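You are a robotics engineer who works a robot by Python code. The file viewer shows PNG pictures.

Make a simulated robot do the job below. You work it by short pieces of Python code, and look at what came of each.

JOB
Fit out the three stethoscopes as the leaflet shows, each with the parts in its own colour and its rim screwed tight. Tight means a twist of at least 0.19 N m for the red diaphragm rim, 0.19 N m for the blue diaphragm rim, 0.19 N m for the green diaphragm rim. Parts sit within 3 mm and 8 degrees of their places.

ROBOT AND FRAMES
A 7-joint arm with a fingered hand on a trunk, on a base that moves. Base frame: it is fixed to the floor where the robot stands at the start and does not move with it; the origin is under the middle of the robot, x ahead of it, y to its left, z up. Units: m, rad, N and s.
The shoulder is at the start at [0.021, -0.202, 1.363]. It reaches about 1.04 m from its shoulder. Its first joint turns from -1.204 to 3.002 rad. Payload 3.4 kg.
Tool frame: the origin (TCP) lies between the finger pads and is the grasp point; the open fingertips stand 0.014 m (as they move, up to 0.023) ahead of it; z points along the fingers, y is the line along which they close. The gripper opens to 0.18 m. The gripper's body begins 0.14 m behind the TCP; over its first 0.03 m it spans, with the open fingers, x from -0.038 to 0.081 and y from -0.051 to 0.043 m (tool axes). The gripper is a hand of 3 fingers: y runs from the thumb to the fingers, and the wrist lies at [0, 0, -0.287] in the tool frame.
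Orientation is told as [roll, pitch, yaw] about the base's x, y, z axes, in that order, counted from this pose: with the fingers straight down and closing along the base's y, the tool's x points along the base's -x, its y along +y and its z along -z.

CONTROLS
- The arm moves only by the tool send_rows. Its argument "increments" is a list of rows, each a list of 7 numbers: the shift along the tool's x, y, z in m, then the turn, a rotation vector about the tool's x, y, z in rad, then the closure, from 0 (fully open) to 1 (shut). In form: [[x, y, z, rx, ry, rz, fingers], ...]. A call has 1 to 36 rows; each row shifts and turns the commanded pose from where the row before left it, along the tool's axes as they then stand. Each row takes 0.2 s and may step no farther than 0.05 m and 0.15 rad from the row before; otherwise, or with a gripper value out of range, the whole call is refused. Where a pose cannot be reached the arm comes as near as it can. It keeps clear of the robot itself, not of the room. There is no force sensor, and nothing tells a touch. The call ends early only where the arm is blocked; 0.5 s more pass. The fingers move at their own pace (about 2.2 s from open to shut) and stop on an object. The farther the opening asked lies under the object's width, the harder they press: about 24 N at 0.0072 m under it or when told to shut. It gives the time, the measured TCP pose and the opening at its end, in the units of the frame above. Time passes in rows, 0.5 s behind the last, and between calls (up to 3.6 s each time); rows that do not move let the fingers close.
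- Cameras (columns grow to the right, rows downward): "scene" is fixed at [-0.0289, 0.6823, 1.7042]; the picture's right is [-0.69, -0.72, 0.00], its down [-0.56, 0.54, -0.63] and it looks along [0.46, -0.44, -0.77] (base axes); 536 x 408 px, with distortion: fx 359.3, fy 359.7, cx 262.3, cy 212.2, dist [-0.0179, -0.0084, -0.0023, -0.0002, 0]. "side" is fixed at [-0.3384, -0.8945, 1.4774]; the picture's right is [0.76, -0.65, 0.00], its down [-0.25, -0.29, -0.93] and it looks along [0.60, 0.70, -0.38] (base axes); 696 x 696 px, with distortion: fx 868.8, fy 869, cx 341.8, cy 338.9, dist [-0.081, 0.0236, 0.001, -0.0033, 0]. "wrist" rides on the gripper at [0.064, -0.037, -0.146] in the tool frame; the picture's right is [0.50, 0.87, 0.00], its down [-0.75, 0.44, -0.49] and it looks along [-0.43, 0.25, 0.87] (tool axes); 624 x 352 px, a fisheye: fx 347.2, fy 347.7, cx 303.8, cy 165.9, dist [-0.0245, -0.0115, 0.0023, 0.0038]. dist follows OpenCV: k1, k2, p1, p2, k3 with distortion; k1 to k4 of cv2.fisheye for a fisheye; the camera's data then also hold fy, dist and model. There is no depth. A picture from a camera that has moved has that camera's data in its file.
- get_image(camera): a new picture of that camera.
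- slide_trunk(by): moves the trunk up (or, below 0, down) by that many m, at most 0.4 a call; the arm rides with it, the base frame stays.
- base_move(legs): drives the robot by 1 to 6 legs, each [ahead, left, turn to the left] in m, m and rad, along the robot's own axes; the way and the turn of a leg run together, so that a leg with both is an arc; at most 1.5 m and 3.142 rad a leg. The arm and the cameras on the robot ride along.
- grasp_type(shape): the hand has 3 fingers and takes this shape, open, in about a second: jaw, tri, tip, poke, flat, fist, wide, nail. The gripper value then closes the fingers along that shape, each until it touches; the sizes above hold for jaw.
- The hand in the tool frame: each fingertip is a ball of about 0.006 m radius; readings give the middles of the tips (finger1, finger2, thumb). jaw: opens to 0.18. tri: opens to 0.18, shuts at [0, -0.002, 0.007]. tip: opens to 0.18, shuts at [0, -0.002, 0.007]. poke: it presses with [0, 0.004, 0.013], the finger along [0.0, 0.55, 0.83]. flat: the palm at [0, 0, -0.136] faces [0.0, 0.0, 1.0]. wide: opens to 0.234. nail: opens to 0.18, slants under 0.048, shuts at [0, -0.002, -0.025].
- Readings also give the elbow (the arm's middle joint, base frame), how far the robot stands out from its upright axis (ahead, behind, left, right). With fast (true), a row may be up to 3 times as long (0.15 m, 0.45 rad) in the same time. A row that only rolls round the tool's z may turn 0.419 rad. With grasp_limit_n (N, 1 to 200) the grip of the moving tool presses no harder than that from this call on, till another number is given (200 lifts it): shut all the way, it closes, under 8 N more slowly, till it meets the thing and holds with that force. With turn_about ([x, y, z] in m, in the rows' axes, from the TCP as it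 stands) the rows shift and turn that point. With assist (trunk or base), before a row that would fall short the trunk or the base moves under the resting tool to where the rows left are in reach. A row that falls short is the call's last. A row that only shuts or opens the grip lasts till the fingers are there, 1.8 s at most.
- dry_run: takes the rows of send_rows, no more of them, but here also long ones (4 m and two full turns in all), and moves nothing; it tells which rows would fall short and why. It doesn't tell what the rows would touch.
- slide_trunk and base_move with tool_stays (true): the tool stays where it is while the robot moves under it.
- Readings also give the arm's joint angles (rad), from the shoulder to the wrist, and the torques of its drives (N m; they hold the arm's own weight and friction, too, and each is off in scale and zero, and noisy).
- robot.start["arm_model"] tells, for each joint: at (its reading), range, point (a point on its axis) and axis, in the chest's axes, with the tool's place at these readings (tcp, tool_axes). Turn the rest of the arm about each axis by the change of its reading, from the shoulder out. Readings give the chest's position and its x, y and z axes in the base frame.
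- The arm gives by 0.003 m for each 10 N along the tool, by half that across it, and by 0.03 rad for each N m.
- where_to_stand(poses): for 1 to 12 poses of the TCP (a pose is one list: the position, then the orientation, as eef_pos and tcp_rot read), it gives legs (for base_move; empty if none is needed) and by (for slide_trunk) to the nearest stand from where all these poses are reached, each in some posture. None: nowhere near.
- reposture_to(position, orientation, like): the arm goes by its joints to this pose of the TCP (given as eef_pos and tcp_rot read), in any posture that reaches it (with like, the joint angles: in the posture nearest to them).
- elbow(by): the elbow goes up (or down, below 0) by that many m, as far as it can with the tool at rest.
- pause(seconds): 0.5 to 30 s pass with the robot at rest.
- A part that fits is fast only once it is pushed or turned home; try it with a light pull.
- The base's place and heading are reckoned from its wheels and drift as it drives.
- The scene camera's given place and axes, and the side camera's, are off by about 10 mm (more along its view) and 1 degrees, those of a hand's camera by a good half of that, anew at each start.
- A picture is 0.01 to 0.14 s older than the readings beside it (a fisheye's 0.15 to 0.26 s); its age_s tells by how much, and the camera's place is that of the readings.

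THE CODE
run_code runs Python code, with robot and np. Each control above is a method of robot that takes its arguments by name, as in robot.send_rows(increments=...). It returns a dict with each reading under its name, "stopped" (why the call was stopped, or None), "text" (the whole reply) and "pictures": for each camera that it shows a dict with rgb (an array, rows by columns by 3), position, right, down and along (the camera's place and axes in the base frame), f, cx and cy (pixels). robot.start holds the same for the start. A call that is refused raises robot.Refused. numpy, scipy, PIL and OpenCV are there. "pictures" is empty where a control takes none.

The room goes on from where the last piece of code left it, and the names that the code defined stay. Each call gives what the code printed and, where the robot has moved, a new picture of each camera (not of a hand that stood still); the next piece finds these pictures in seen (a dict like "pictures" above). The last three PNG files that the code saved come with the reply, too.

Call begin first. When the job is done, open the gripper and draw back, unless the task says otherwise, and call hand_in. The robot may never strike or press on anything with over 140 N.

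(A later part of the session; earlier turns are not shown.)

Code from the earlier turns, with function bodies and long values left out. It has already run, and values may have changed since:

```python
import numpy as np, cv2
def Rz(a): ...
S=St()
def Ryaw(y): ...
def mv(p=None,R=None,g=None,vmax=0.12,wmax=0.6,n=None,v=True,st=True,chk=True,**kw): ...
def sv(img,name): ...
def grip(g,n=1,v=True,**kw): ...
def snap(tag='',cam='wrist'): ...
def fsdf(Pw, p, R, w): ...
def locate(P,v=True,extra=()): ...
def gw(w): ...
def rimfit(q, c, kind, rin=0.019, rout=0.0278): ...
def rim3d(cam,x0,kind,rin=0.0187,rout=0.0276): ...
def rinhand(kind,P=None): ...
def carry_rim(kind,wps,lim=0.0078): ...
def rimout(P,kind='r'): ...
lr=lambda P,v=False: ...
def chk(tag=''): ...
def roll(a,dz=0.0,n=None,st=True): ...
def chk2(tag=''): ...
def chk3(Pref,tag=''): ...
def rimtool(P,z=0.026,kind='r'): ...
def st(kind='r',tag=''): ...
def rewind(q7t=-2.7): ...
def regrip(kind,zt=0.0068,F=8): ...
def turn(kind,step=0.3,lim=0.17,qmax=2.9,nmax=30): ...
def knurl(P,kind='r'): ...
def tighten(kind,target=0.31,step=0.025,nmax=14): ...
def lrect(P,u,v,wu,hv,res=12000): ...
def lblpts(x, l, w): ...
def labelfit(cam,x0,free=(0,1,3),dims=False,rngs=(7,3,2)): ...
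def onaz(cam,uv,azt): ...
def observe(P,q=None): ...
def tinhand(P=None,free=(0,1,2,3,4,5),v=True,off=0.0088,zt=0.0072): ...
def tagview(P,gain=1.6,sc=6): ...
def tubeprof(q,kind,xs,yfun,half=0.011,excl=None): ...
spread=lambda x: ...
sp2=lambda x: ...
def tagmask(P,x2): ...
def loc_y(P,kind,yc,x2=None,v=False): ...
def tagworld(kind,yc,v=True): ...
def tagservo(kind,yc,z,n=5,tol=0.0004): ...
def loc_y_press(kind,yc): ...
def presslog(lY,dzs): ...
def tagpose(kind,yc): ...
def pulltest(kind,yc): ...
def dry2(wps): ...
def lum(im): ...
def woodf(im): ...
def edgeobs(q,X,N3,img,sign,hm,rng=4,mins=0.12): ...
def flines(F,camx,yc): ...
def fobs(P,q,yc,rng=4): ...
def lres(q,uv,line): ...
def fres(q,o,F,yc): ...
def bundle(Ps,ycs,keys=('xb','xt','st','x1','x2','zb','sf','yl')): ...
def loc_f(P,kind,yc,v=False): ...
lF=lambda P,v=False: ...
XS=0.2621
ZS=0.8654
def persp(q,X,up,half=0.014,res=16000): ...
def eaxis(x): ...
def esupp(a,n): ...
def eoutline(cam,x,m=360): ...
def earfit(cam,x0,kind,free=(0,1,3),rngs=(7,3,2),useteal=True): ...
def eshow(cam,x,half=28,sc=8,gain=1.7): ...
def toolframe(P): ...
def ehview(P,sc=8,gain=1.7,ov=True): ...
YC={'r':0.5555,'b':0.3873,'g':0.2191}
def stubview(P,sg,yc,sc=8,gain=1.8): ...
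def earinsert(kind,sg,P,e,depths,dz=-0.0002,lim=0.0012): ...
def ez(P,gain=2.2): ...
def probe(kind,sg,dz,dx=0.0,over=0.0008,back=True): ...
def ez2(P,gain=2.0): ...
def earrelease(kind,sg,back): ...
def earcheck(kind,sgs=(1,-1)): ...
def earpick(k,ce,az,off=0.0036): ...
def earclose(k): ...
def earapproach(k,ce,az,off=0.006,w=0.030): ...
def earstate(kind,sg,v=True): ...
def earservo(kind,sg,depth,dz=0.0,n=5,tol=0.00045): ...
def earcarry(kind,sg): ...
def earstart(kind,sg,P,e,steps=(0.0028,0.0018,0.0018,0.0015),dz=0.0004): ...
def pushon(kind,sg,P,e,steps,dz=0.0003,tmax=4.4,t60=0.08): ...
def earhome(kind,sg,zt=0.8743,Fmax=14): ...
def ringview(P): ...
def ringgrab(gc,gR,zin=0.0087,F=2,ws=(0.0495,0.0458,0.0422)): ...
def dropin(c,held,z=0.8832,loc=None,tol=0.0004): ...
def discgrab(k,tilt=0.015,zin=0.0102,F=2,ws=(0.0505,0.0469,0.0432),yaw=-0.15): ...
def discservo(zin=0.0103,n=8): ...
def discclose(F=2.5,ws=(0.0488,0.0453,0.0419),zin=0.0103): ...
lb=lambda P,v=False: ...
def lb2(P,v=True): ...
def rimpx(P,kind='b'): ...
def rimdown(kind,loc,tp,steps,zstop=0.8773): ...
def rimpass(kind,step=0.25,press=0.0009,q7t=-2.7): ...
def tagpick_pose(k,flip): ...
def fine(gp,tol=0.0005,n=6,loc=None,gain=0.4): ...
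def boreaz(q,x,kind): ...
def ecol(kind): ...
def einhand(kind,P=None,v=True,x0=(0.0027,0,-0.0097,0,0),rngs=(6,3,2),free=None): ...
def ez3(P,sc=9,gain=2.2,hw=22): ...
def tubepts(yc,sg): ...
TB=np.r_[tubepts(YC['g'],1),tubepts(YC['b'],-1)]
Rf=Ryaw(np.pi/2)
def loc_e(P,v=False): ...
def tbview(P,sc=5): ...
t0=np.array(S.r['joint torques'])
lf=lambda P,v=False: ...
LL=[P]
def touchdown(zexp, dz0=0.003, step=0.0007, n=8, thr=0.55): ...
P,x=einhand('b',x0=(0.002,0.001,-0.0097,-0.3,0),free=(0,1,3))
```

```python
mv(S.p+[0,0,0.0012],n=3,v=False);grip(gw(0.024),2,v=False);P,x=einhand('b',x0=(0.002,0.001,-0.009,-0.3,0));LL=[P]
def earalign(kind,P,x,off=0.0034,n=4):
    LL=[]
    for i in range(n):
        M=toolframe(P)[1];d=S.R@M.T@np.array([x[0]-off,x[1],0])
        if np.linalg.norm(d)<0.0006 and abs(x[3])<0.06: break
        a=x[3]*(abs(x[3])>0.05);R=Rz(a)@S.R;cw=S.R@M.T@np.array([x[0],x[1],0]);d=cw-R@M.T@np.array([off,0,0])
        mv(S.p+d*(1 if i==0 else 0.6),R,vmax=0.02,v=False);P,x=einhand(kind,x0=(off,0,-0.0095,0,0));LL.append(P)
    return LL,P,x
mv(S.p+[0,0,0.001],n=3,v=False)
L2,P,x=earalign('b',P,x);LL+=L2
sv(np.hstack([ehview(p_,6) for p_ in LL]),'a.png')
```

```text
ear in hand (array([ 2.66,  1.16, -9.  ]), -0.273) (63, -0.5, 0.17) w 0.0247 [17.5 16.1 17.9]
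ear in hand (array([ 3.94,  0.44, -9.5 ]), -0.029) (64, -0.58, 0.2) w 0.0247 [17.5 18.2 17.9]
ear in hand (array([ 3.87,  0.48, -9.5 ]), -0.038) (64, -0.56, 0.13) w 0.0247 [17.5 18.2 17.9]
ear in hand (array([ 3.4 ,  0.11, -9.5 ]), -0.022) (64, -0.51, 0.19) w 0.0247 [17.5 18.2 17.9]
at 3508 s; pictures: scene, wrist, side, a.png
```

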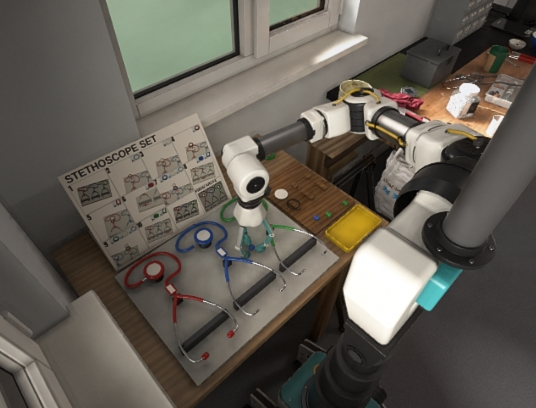

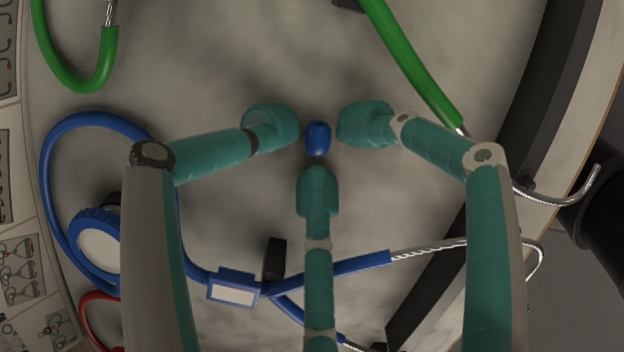

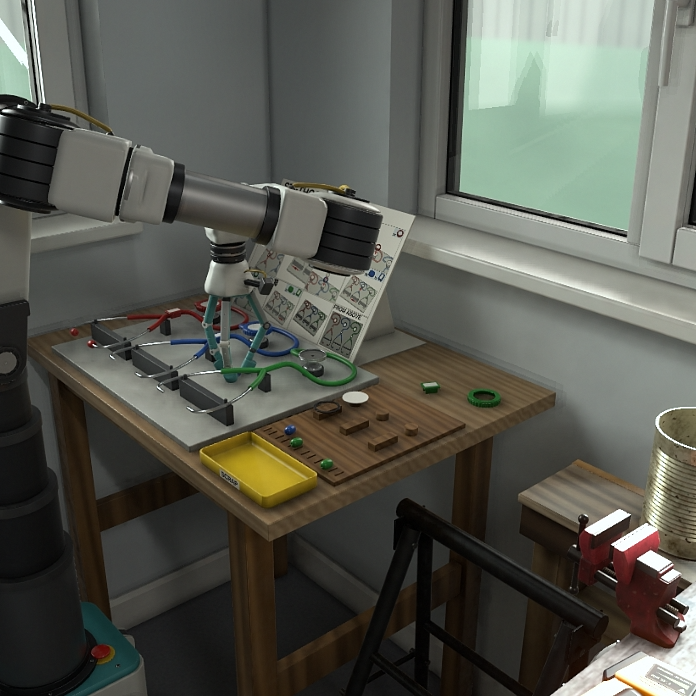

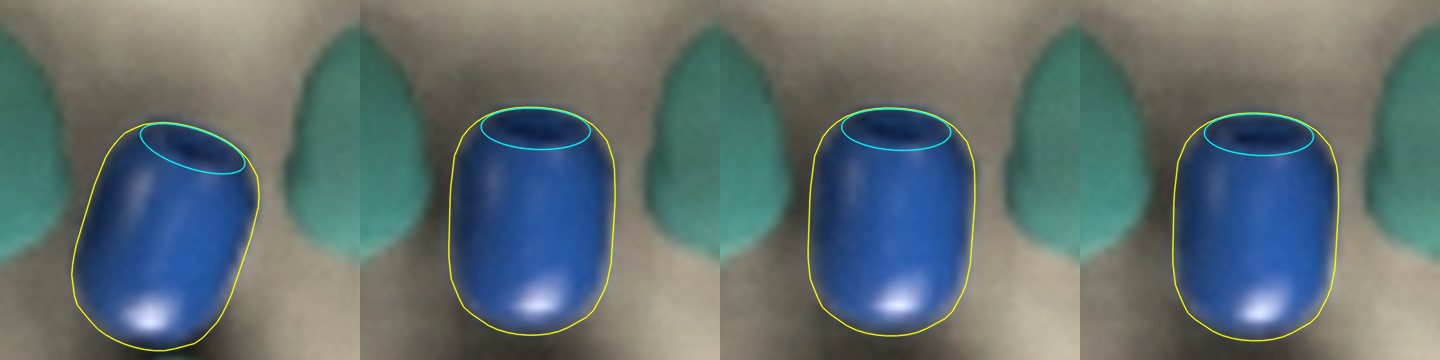

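```python
print(S.p,S.r['eef_pos'],S.r['joint torques'])
for i in range(3):
    if S.r['eef_pos'][2]<=0.8458: break
    mv(S.p-[0,0,min(0.001,S.r['eef_pos'][2]-0.8453)],n=3,v=False);print(S.p,S.r['eef_pos'],S.r['joint torques'])
def earclose2(kind,ws=(0.020,0.0162,0.0126),lift=0.005):
    LL=[]
    for w in ws:
        grip(gw(w),2,v=False,grasp_limit_n=3);LL.append(einhand(kind,x0=(0.003,0,-0.0097,0,0))[0])
    mv(S.p+[0,0,lift],vmax=0.01,v=False);LL.append(einhand(kind,x0=(0.003,0,-0.0097,0,0))[0])
    S.r=robot.pause(seconds=3);LL.append(einhand(kind,x0=(0.003,0,-0.0097,0,0))[0]);return LL
LL=earclose2('b');sv(np.hstack([ez3(p_,7,2.0,26) for p_ in LL]),'a.png')
```

```text
[0.4272 0.3041 0.8505] [0.4282, 0.3027, 0.8481] [20.03, 0.13, 9.37, 2.43, 0.7, 0.08, 0.03]
[0.4272 0.3041 0.8495] [0.4286, 0.303, 0.8469] [19.26, 0.47, 8.86, 1.97, 0.65, 0.27, -0.01]
[0.4272 0.3041 0.8485] [0.4293, 0.3048, 0.8467] [18.61, 0.47, 8.53, 2.18, 0.69, 0.25, 0.01]
[0.4272 0.3041 0.8475] [0.4277, 0.3036, 0.8466] [17.73, 1.87, 7.57, 1.69, 0.12, 0.27, -0.01]
ear in hand (array([ 2.62,  0.67, -9.7 ]), 0.029) (32, -0.33, 0.11) w 0.0198 [14.  12.5 15. ]
ear in hand (array([ 2.6 ,  0.16, -9.7 ]), 0.0) (25, -0.47, 0.09) w 0.0189 [13.  10.  14.6]
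ear in hand (array([ 2.61,  0.21, -9.7 ]), 0.0) (23, -0.46, 0.07) w 0.0189 [13.  10.  14.6]
ear in hand (array([ 2.48,  0.25, -9.7 ]), 0.0) (25, -0.35, 0.12) w 0.0188 [13.  10.  14.6]
ear in hand (array([ 2.69,  0.37, -9.7 ]), 0.0) (26, -0.36, 0.1) w 0.0179 [13.  10.  13.6]
at 3550 s; pictures: scene, wrist, side, a.png
```

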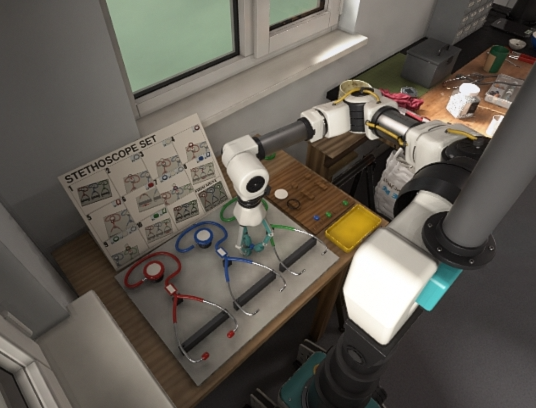

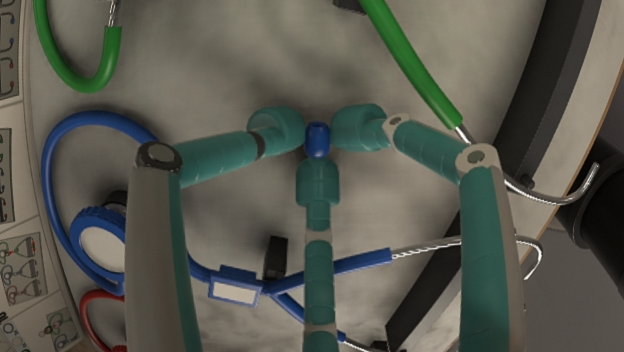

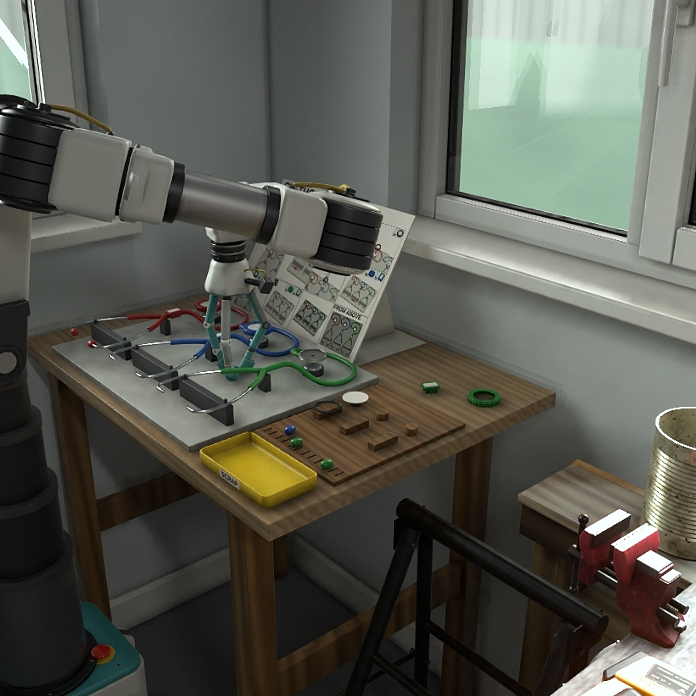

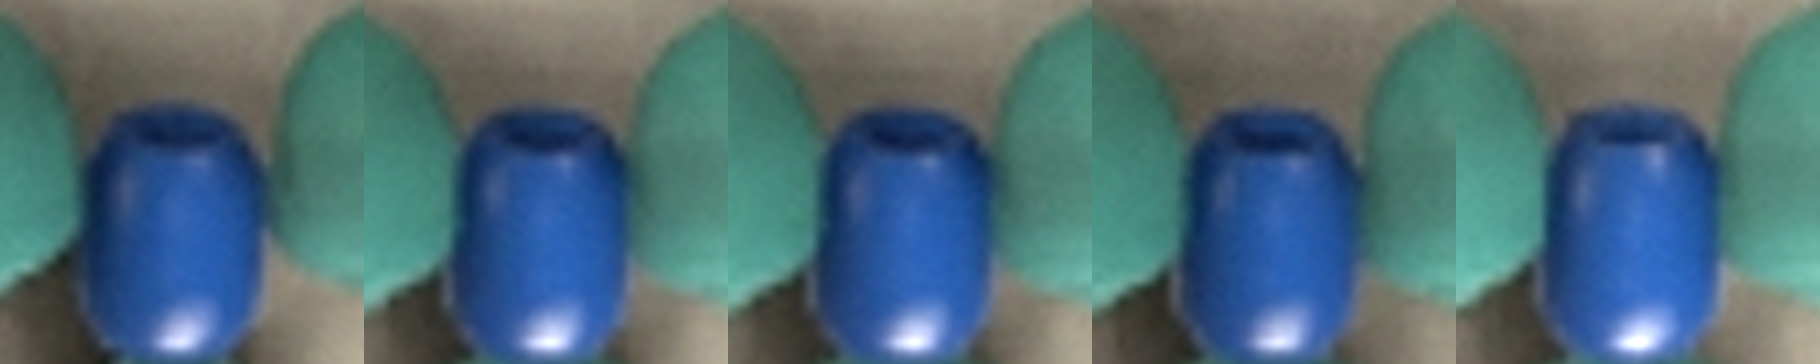

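```python
mv(S.p+[0,0,0.003],vmax=0.01,v=False);LL=[einhand('b')[0]];print(S.r['eef_pos'])
for i in range(3):
    S.r=robot.pause(seconds=4);LL.append(einhand('b')[0])
sv(np.hstack([ez3(p_,7,2.0,32) for p_ in LL]),'a.png')
```

```text
ear in hand (array([ 2.65,  0.54, -9.7 ]), 0.0) (26, -0.48, 0.08) w 0.0179 [13.  10.6 13.6]
[0.4273, 0.3031, 0.8525]
ear in hand (array([ 2.55,  0.04, -9.7 ]), 0.0) (24, -0.51, 0.05) w 0.0185 [13.  10.9 14. ]
ear in hand (array([ 2.63,  0.11, -9.7 ]), 0.0) (26, -0.51, 0.08) w 0.0178 [13.  10.9 14. ]
ear in hand (array([ 2.65,  0.06, -9.7 ]), 0.0) (27, -0.54, 0.06) w 0.0175 [13.  10.9 14. ]
at 3565 s; pictures: scene, wrist, side, a.png
```

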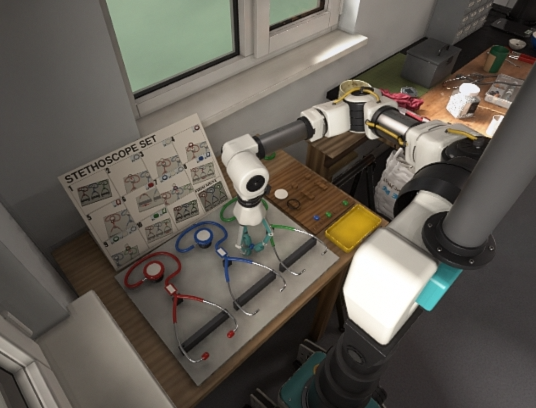

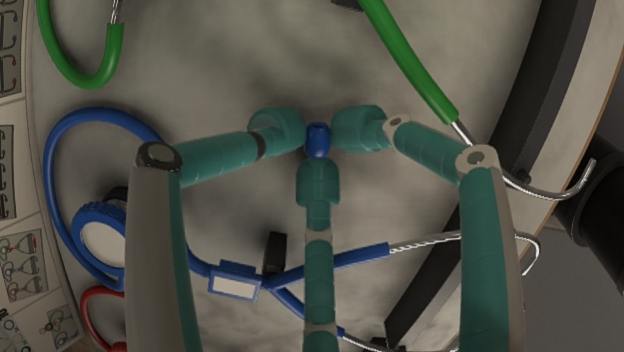

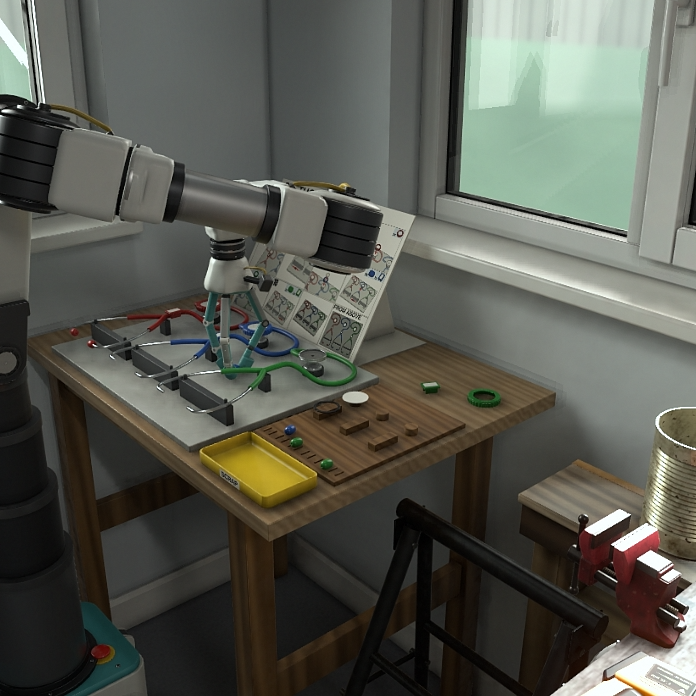

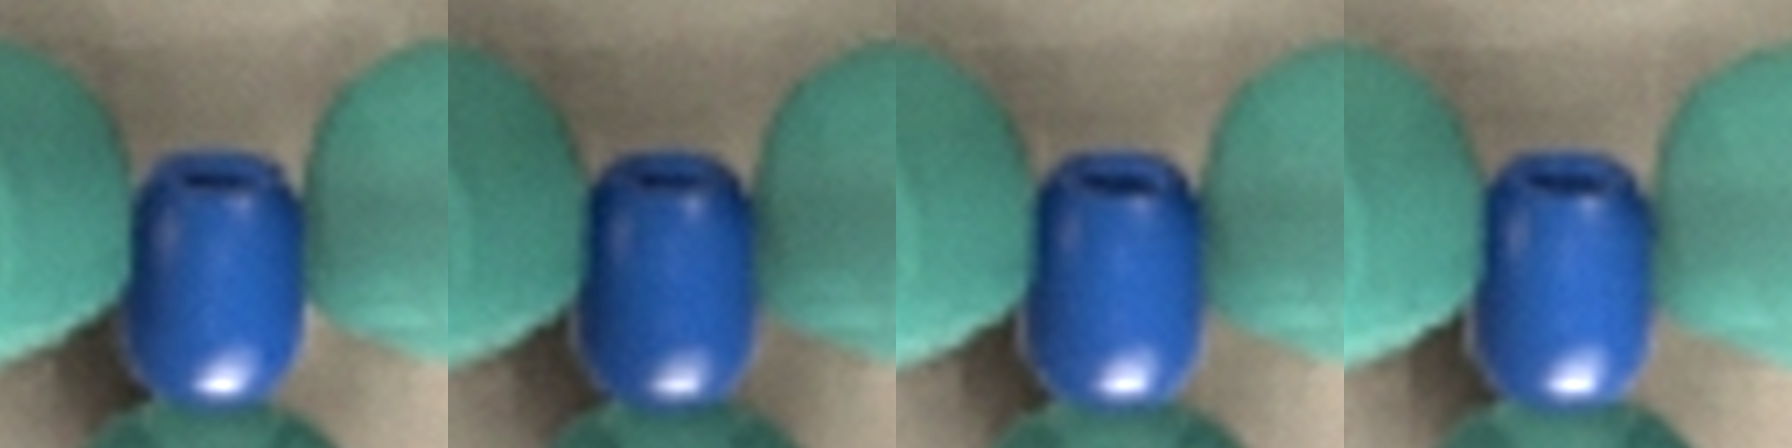

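```python
def earcarry(kind,sg,dz=-0.0003):
    yc=YC[kind];yaw=4.189 if sg>0 else 1.047;yh=yc+sg*(0.0363-0.0117-0.006);LL=[]
    mv([S.p[0],S.p[1],0.905],vmax=0.05,v=False);LL.append(einhand(kind)[0])
    mv([0.33,yh,0.905],Ryaw(yaw),vmax=0.1,v=False);LL.append(einhand(kind)[0])
    mv([XS,yh,0.90],vmax=0.06,v=False);mv([XS,yh,0.893],vmax=0.03,v=False)
    P,e=earservo(kind,sg,-0.0035,dz);LL.append(P);return LL,P,e
LL,P,e=earcarry('b',-1)
sv(np.hstack([ez3(p_,6,2.0,26) for p_ in LL]),'a.png');sv(stubview(P,-1,YC['b']),'b.png')
```

```text
ear in hand (array([ 2.84,  0.26, -9.7 ]), 0.0) (28, -0.76, 0.04) w 0.0168 [13.2 10.6 14. ]
ear in hand (array([ 2.89, -0.1 , -9.7 ]), 0.0) (25, -0.2, 0.1) w 0.0158 [13.2 10.4 14.3]
 tcp [0.263  0.368  0.8891] hand [2.7 0.1] 0.0 | bore dx,depth,dz [ 1.37 -5.32 13.93] w 0.0167 tq [17.19, -1.52, 8.37, 2.53, 0.68, 0.06, 0.04]
 tcp [0.2624 0.3647 0.8773] hand [2.4 0. ] 0.0 | bore dx,depth,dz [ 0.74 -2.38  2.15] w 0.0159 tq [16.71, -1.61, 8.34, 2.94, 0.68, 0.11, 0.0]
 tcp [0.2615 0.3659 0.8747] hand [ 2.4 -0.1] 0.0 | bore dx,depth,dz [-0.2  -3.5  -0.41] w 0.0159 tq [16.91, -1.03, 8.24, 3.01, 0.65, 0.13, -0.03]
at 3588 s; pictures: scene, wrist, side, a.png, b.png
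```

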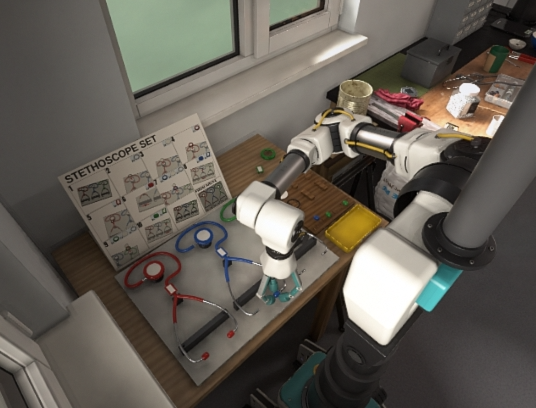

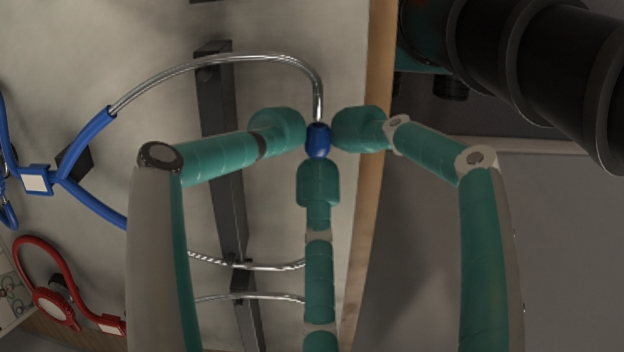

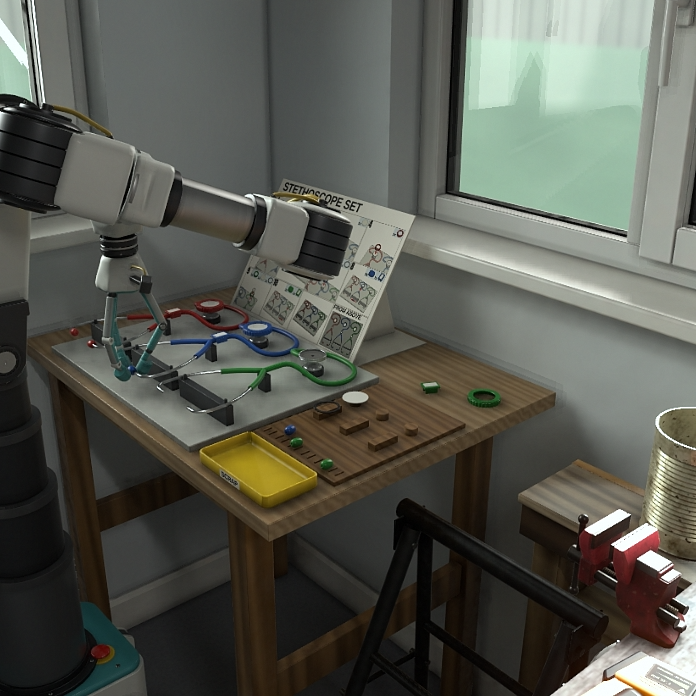

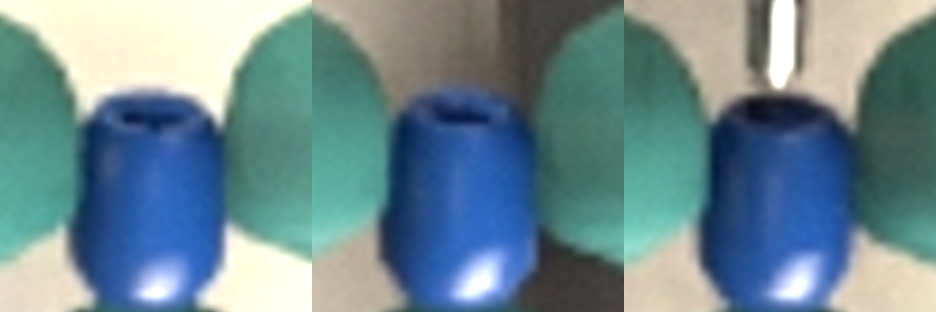

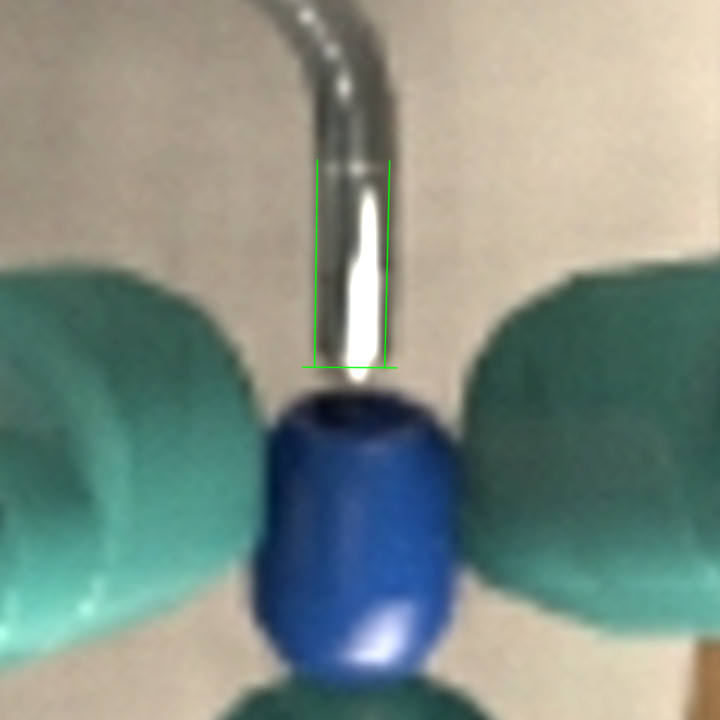

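```python
P0=P;XB=-0.0002
LL,P,e=earstart('b',-1,P,e,steps=(0.002,0.0016,0.0016,0.0015),dz=-0.0003)
sv(np.hstack([ez3(p_,6,2.2,26) for p_ in [P0]+LL]),'a.png');print(S.r['fingertips'])
```

```text
tcp [0.2622 0.3642 0.8741] hand [ 2.4 -0.1] 0.0 | bore dx,depth,dz [ 0.25 -1.83 -1.01] w 0.0158 tq [17.07, -1.38, 8.22, 3.15, 0.67, 0.11, 0.04]
 tcp [0.2616 0.3629 0.8745] hand [ 1.7 -0.1] 0.0 | bore dx,depth,dz [-0.31 -1.19 -0.61] w 0.0159 tq [16.71, -0.88, 8.06, 3.37, 0.98, 0.29, 0.01]
 tcp [0.2612 0.3615 0.8744] hand [1.9 0.1] 0.0 | bore dx,depth,dz [-0.55  0.38 -0.73] w 0.0159 tq [16.3, -0.31, 7.12, 3.44, 1.19, 0.6, 0.06]
 tcp [0.2614 0.3594 0.8749] hand [1.5 0.3] 0.0 | bore dx,depth,dz [-0.13  2.01 -0.29] w 0.0157 tq [16.35, -0.62, 7.18, 3.12, 1.22, 0.84, -0.02]
[[0.0109, 0.0073, 0.0066], [-0.0103, 0.0055, 0.0071], [0.0003, -0.0138, 0.0071]]
at 3600 s; pictures: scene, wrist, side, a.png
```

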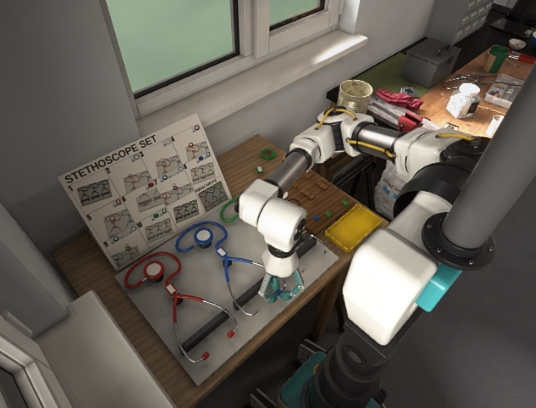

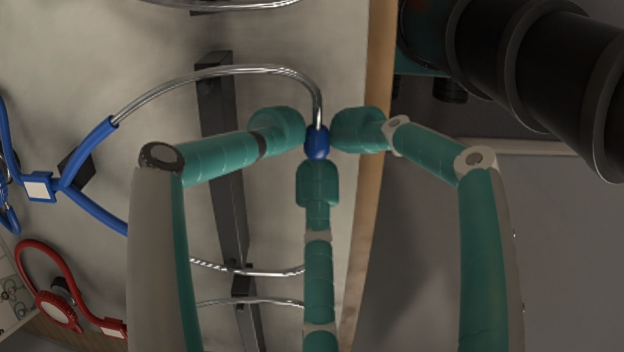

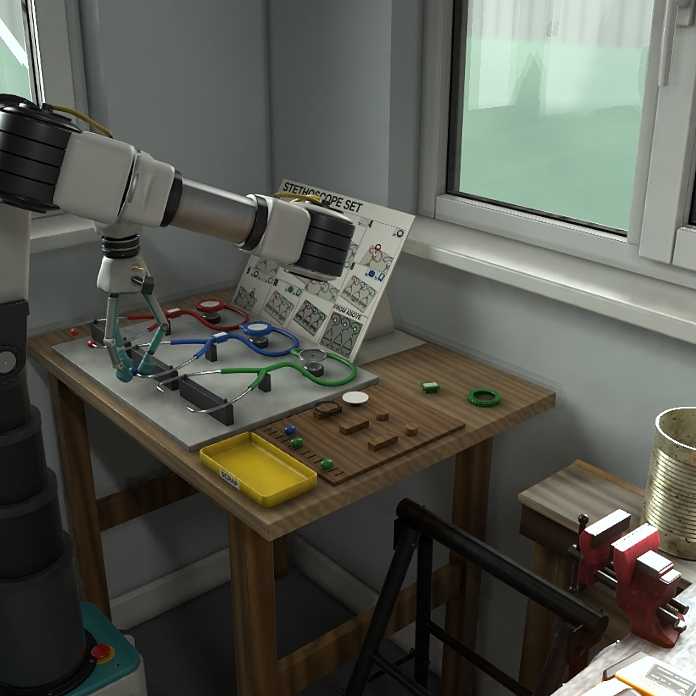

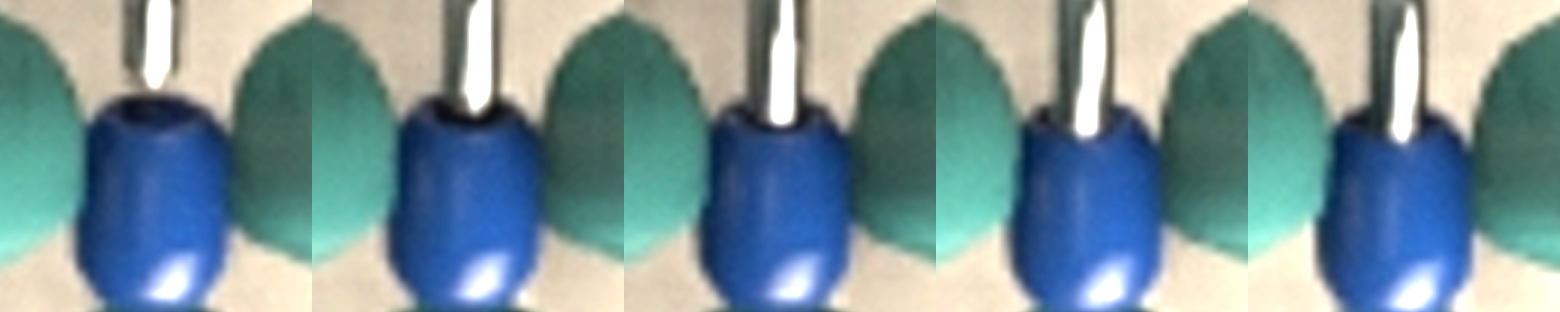

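```python
LL,P,e=pushon('b',-1,P,e,[0.0018,0.0018,0.0018],dz=-0.0004)
sv(np.hstack([ez3(p_,6,2.2,30) for p_ in LL]),'a.png');print([p_['last']['fingertips'][1] for p_ in LL],S.r['gripper_width'])
```

```text
cmd y 0.3596 tcp [0.2616 0.359  0.875 ] hand [1.3 0.2] dx,depth,dz [-0.1  2.2 -0.1] F 3.3 tq [16.86, -0.31, 7.39, 3.11, 1.13, 0.93, 0.04]
 cmd y 0.3578 tcp [0.2614 0.3579 0.8751] hand [0.7 0.2] dx,depth,dz [-0.3  2.7  0. ] F 4.7 tq [16.51, 0.33, 6.84, 3.29, 1.33, 1.32, 0.02]
 cmd y 0.3560 tcp [0.2612 0.3543 0.8752] hand [-2.2  0.1] dx,depth,dz [-0.6  3.5  0.1] F 3.4 tq [16.73, -0.37, 7.15, 2.92, 1.03, 1.01, 0.03]
[[-0.0103, 0.0055, 0.0071], [-0.0106, 0.0062, 0.0054], [-0.0122, 0.007, 0.0068]] 0.0167
at 3610 s; pictures: scene, wrist, side, a.png
```

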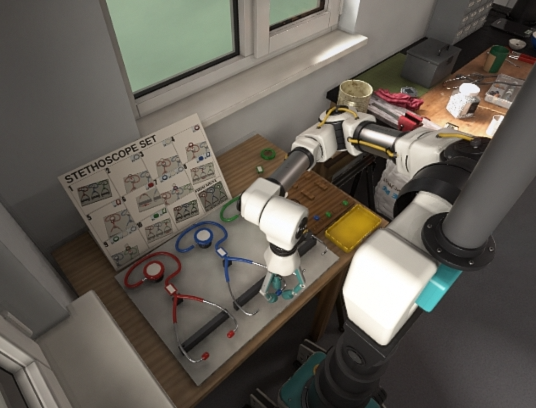

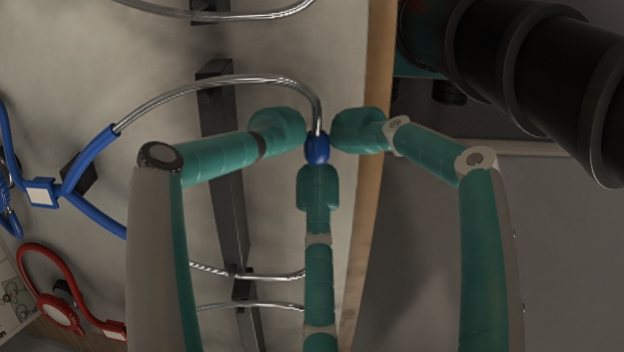

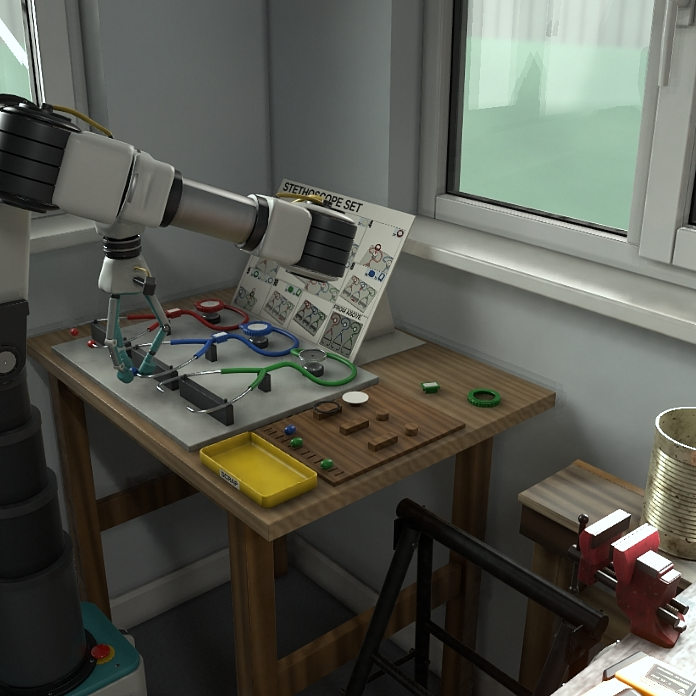

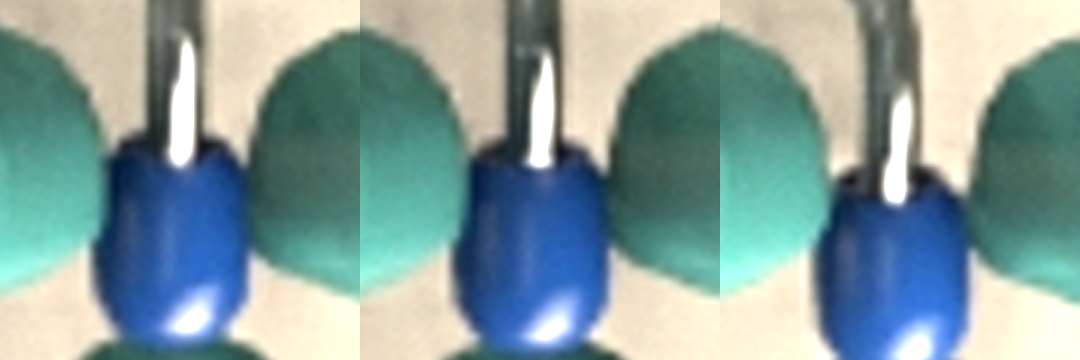

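```python
def earlook(kind,sg,P):
    x_=P['ex'] if P.get('ex') is not None else np.array([0,0,-0.0097,0,0])
    P=snap();pt,Rt=loc_f(P,kind,YC[kind]);M=toolframe(P)[1];P,x=einhand(kind,P,False,x0=np.r_[x_[:3],0,0],free=(0,1))
    if x is None: print('no fit');return P,None
    cw=pt+Rt@M.T@x[:3];e=np.array([cw[0]-XS-XB,sg*(cw[1]-YC[kind])+0.009-0.0363,cw[2]-ZS]);P['e']=e;F=np.hypot(S.r['joint torques'][5]-0.08,S.r['joint torques'][4]-0.67)
    print(' tcp',np.round(pt,4),'hand',np.round(x[:2]*1000,1),'dx,depth,dz',np.round(e*1000,1),'F %.1f'%(F/0.297),'r',np.round(np.hypot(*np.array(S.r['fingertips'])[:,:2].T)*1000,1),'w',S.r['gripper_width'])
    return P,e
mv(S.p+[0.0003,0,-0.0004],n=3,v=False);P,e=earlook('b',-1,P);LL=[P]
for F_ in [5,7]:
    grip(S.g,1,v=False,grasp_limit_n=F_);P,e=earlook('b',-1,P);LL.append(P)
    if e is None: break
sv(np.hstack([ez3(p_,6,2.2,34) for p_ in LL]),'a.png')
```

```text
tcp [0.2612 0.3543 0.8753] hand [-3.5  0.1] dx,depth,dz [-0.7  2.2  0.2] F 3.3 r [13.7 14.1 13.8] w 0.0163
 tcp [0.2612 0.3545 0.8752] hand [-3.6  0.1] dx,depth,dz [-0.6  1.8  0.1] F 3.7 r [11.1 14.1 13.2] w 0.0161
 tcp [0.2613 0.3546 0.875 ] hand [-1.9 -0.1] dx,depth,dz [-0.7  3.5 -0.1] F 4.4 r [11.6 13.8 13.2] w 0.0186
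at 3615 s; pictures: scene, wrist, side, a.png
```

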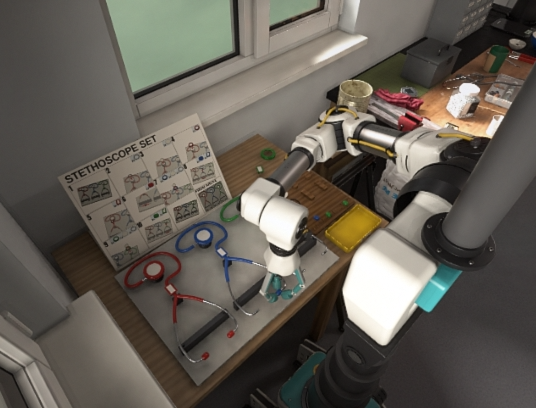

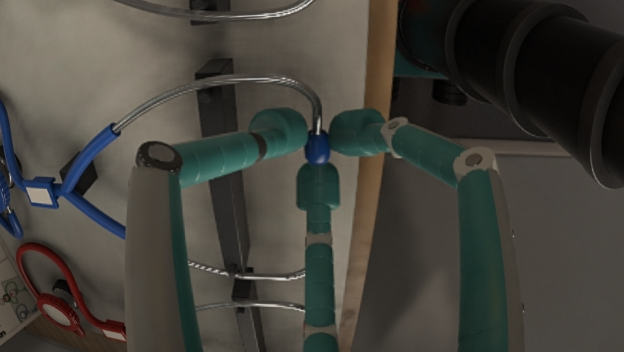

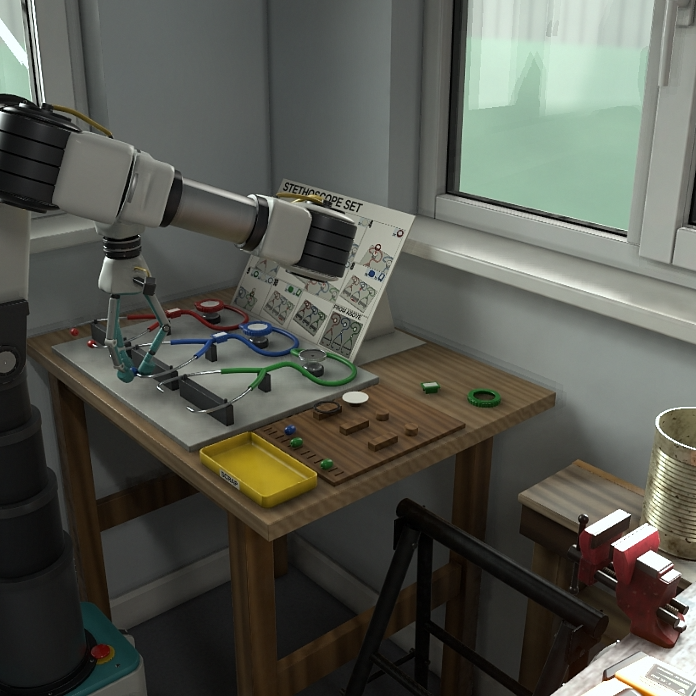

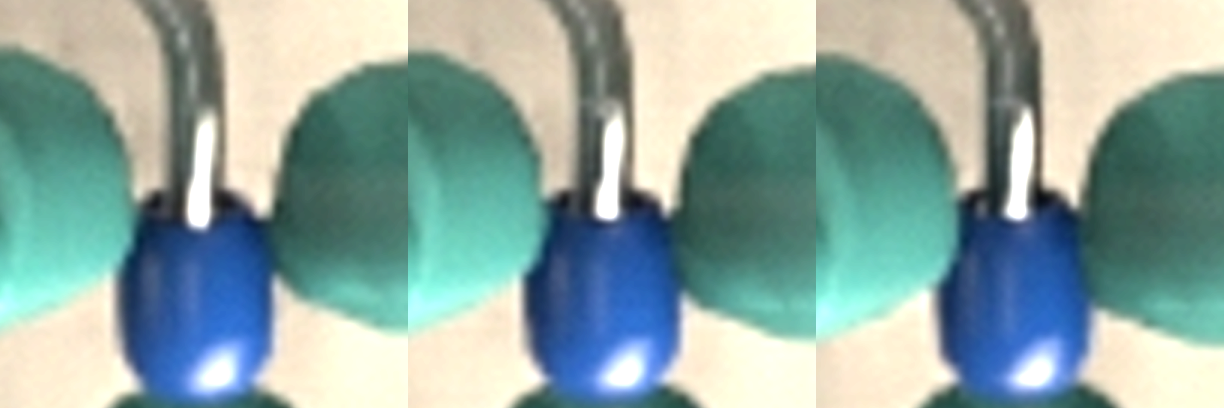

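```python
LL=[]
for F_,dy in [(10,0.0015),(14,0.0015),(14,0.0018)]:
    grip(S.g,1,v=False,grasp_limit_n=F_)
    mv(S.p+[np.clip(-0.4*e[0],-0.0003,0.0003),-dy,np.clip((-0.0004-e[2])*0.5,-0.0004,0.0004)],n=4,v=False);P,e=earlook('b',-1,P);LL.append(P)
    if e is None or e[2]>0.001: break
sv(np.hstack([ez3(p_,6,2.2,34) for p_ in LL]),'a.png')
```

```text
tcp [0.2618 0.3548 0.8748] hand [-1.8 -0.7] dx,depth,dz [-0.8  3.4 -0.3] F 6.3 r [10.9 11.7 11.6] w 0.0175
 tcp [0.2621 0.3549 0.8752] hand [-2.  -0.4] dx,depth,dz [-0.3  3.1  0.1] F 8.3 r [10.7 11.1 11.5] w 0.0175
 tcp [0.2622 0.3525 0.8746] hand [-1.7 -0.7] dx,depth,dz [-0.5  5.8 -0.5] F 7.4 r [10.7 10.9 10.4] w 0.0176
at 3630 s; pictures: scene, wrist, side, a.png
```

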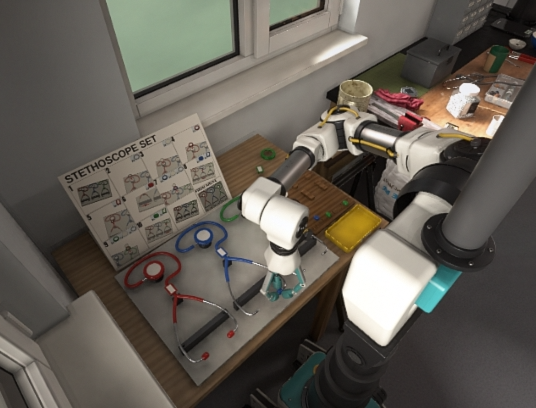

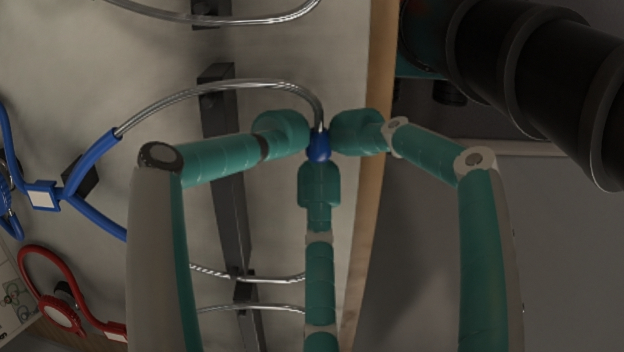

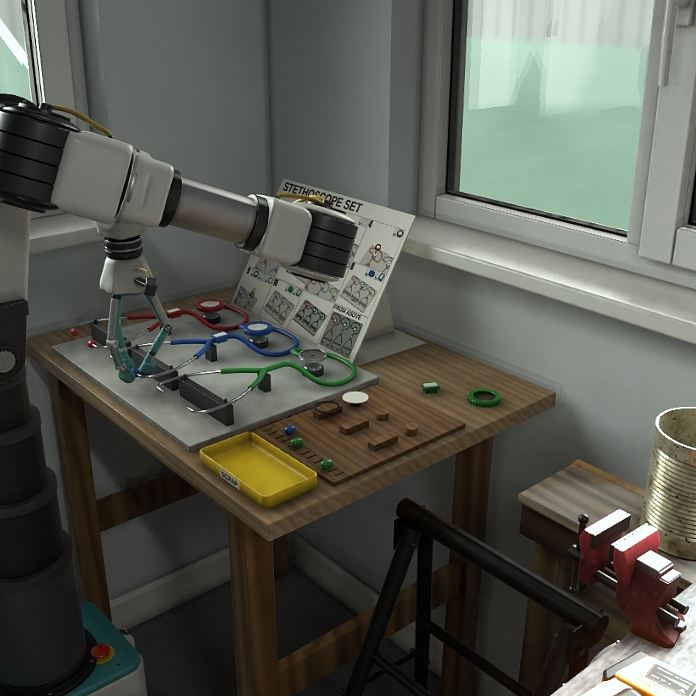

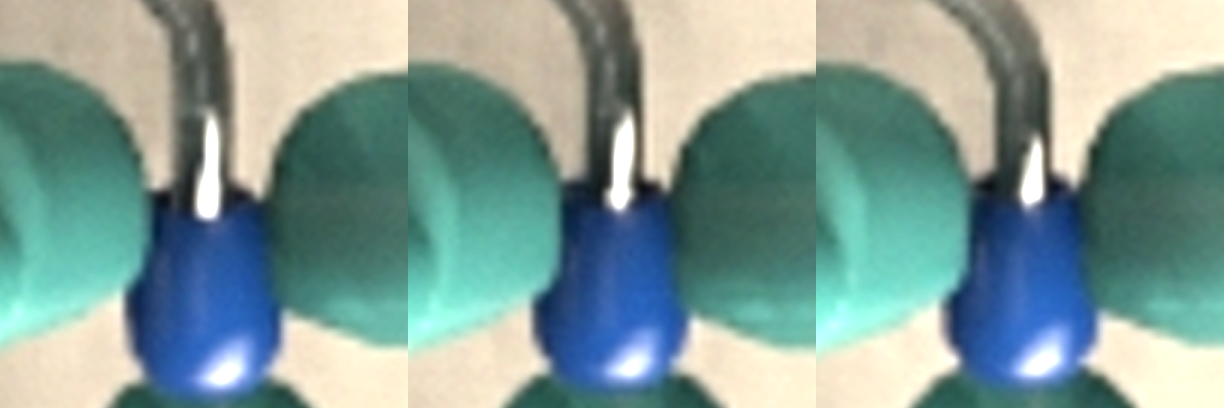

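```python
def earpush(kind,sg,P,e,steps,F_=16,Fmax=12,dz=-0.0004):
    LL=[];grip(S.g,1,v=False,grasp_limit_n=F_)
    for dy in steps:
        mv(S.p+[np.clip(-0.4*e[0],-0.0003,0.0003),sg*dy,np.clip((dz-e[2])*0.5,-0.0004,0.0004)],n=4,v=False);P,e2=earlook(kind,sg,P);LL.append(P)
        if e2 is None: break
        e=e2;F=np.hypot(S.r['joint torques'][5]-0.08,S.r['joint torques'][4]-0.67)/0.297
        if e[2]>0.0012 or F>Fmax: break
    return LL,P,e
LL,P,e=earpush('b',-1,P,e,[0.002]*5)
sv(np.hstack([ez3(p_,5,2.2,34) for p_ in LL]),'a.png');print(S.p)
```

```text
tcp [0.2621 0.3502 0.8747] hand [-1.7 -0.5] dx,depth,dz [-0.4  8.  -0.4] F 8.6 r [10.7 10.9 10.4] w 0.0176
 tcp [0.2625 0.3493 0.875 ] hand [-1.9 -0.8] dx,depth,dz [-0.2  8.7 -0.1] F 11.4 r [10.7 10.9 10.4] w 0.0175
no fit
[0.2622 0.3452 0.8774]
at 3643 s; pictures: scene, wrist, side, a.png
```

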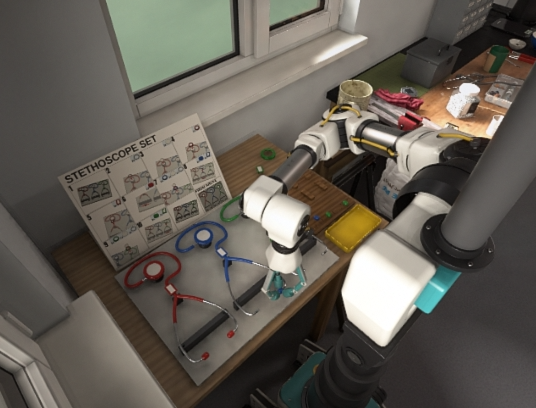

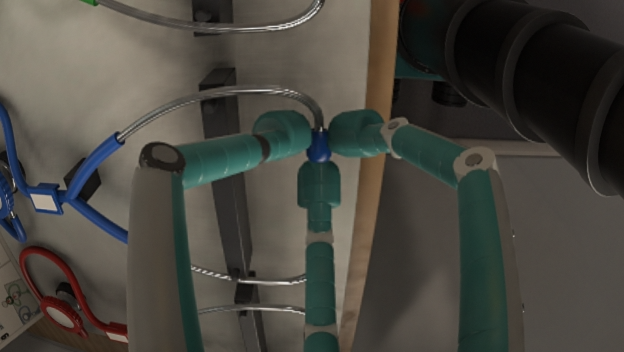

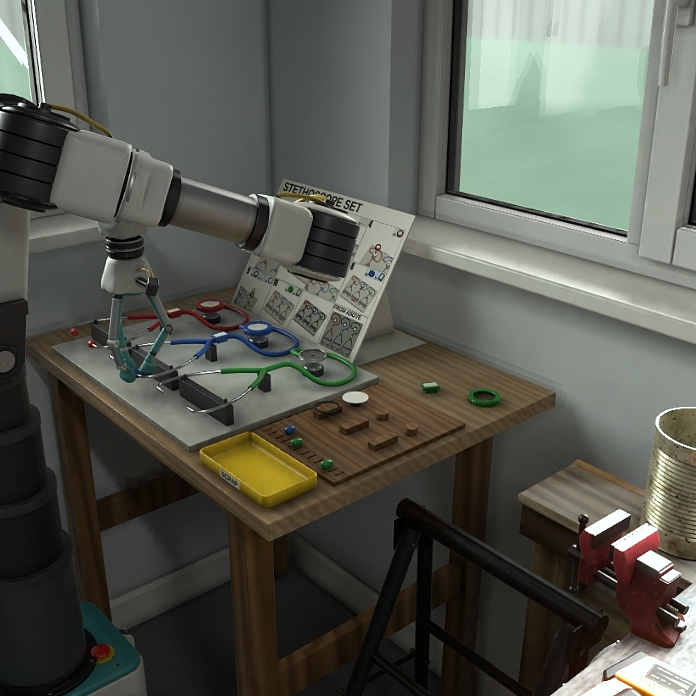

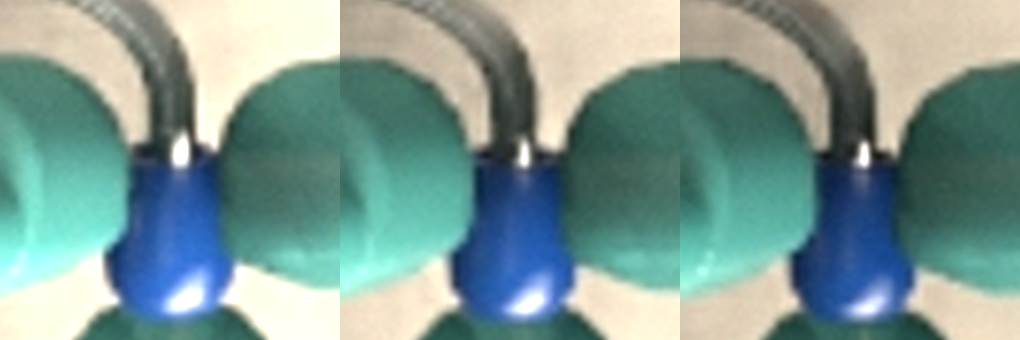

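```python
print(S.r['joint torques'],P['tcp'][0]);P=earrelease('b',-1,0.007)
```

```text
[16.68, 3.62, 4.57, 2.79, 1.37, 3.55, 0.03] [0.2624 0.3495 0.876 ]
tq [17.12, 0.9, 6.97, 2.19, 0.29, 1.38, 0.03]
g 0.8444444444444444 w 0.0281 [[0.017, 0.0101, 0.0071], [-0.0172, 0.0097, 0.0071], [0.0, -0.0203, 0.0069]]
-1 dx -0.4  y from centre 36.0 mm, yaw err -0.009 (61, -0.85, 0.11)
at 3662 s; pictures: scene, wrist, side, a.png
```

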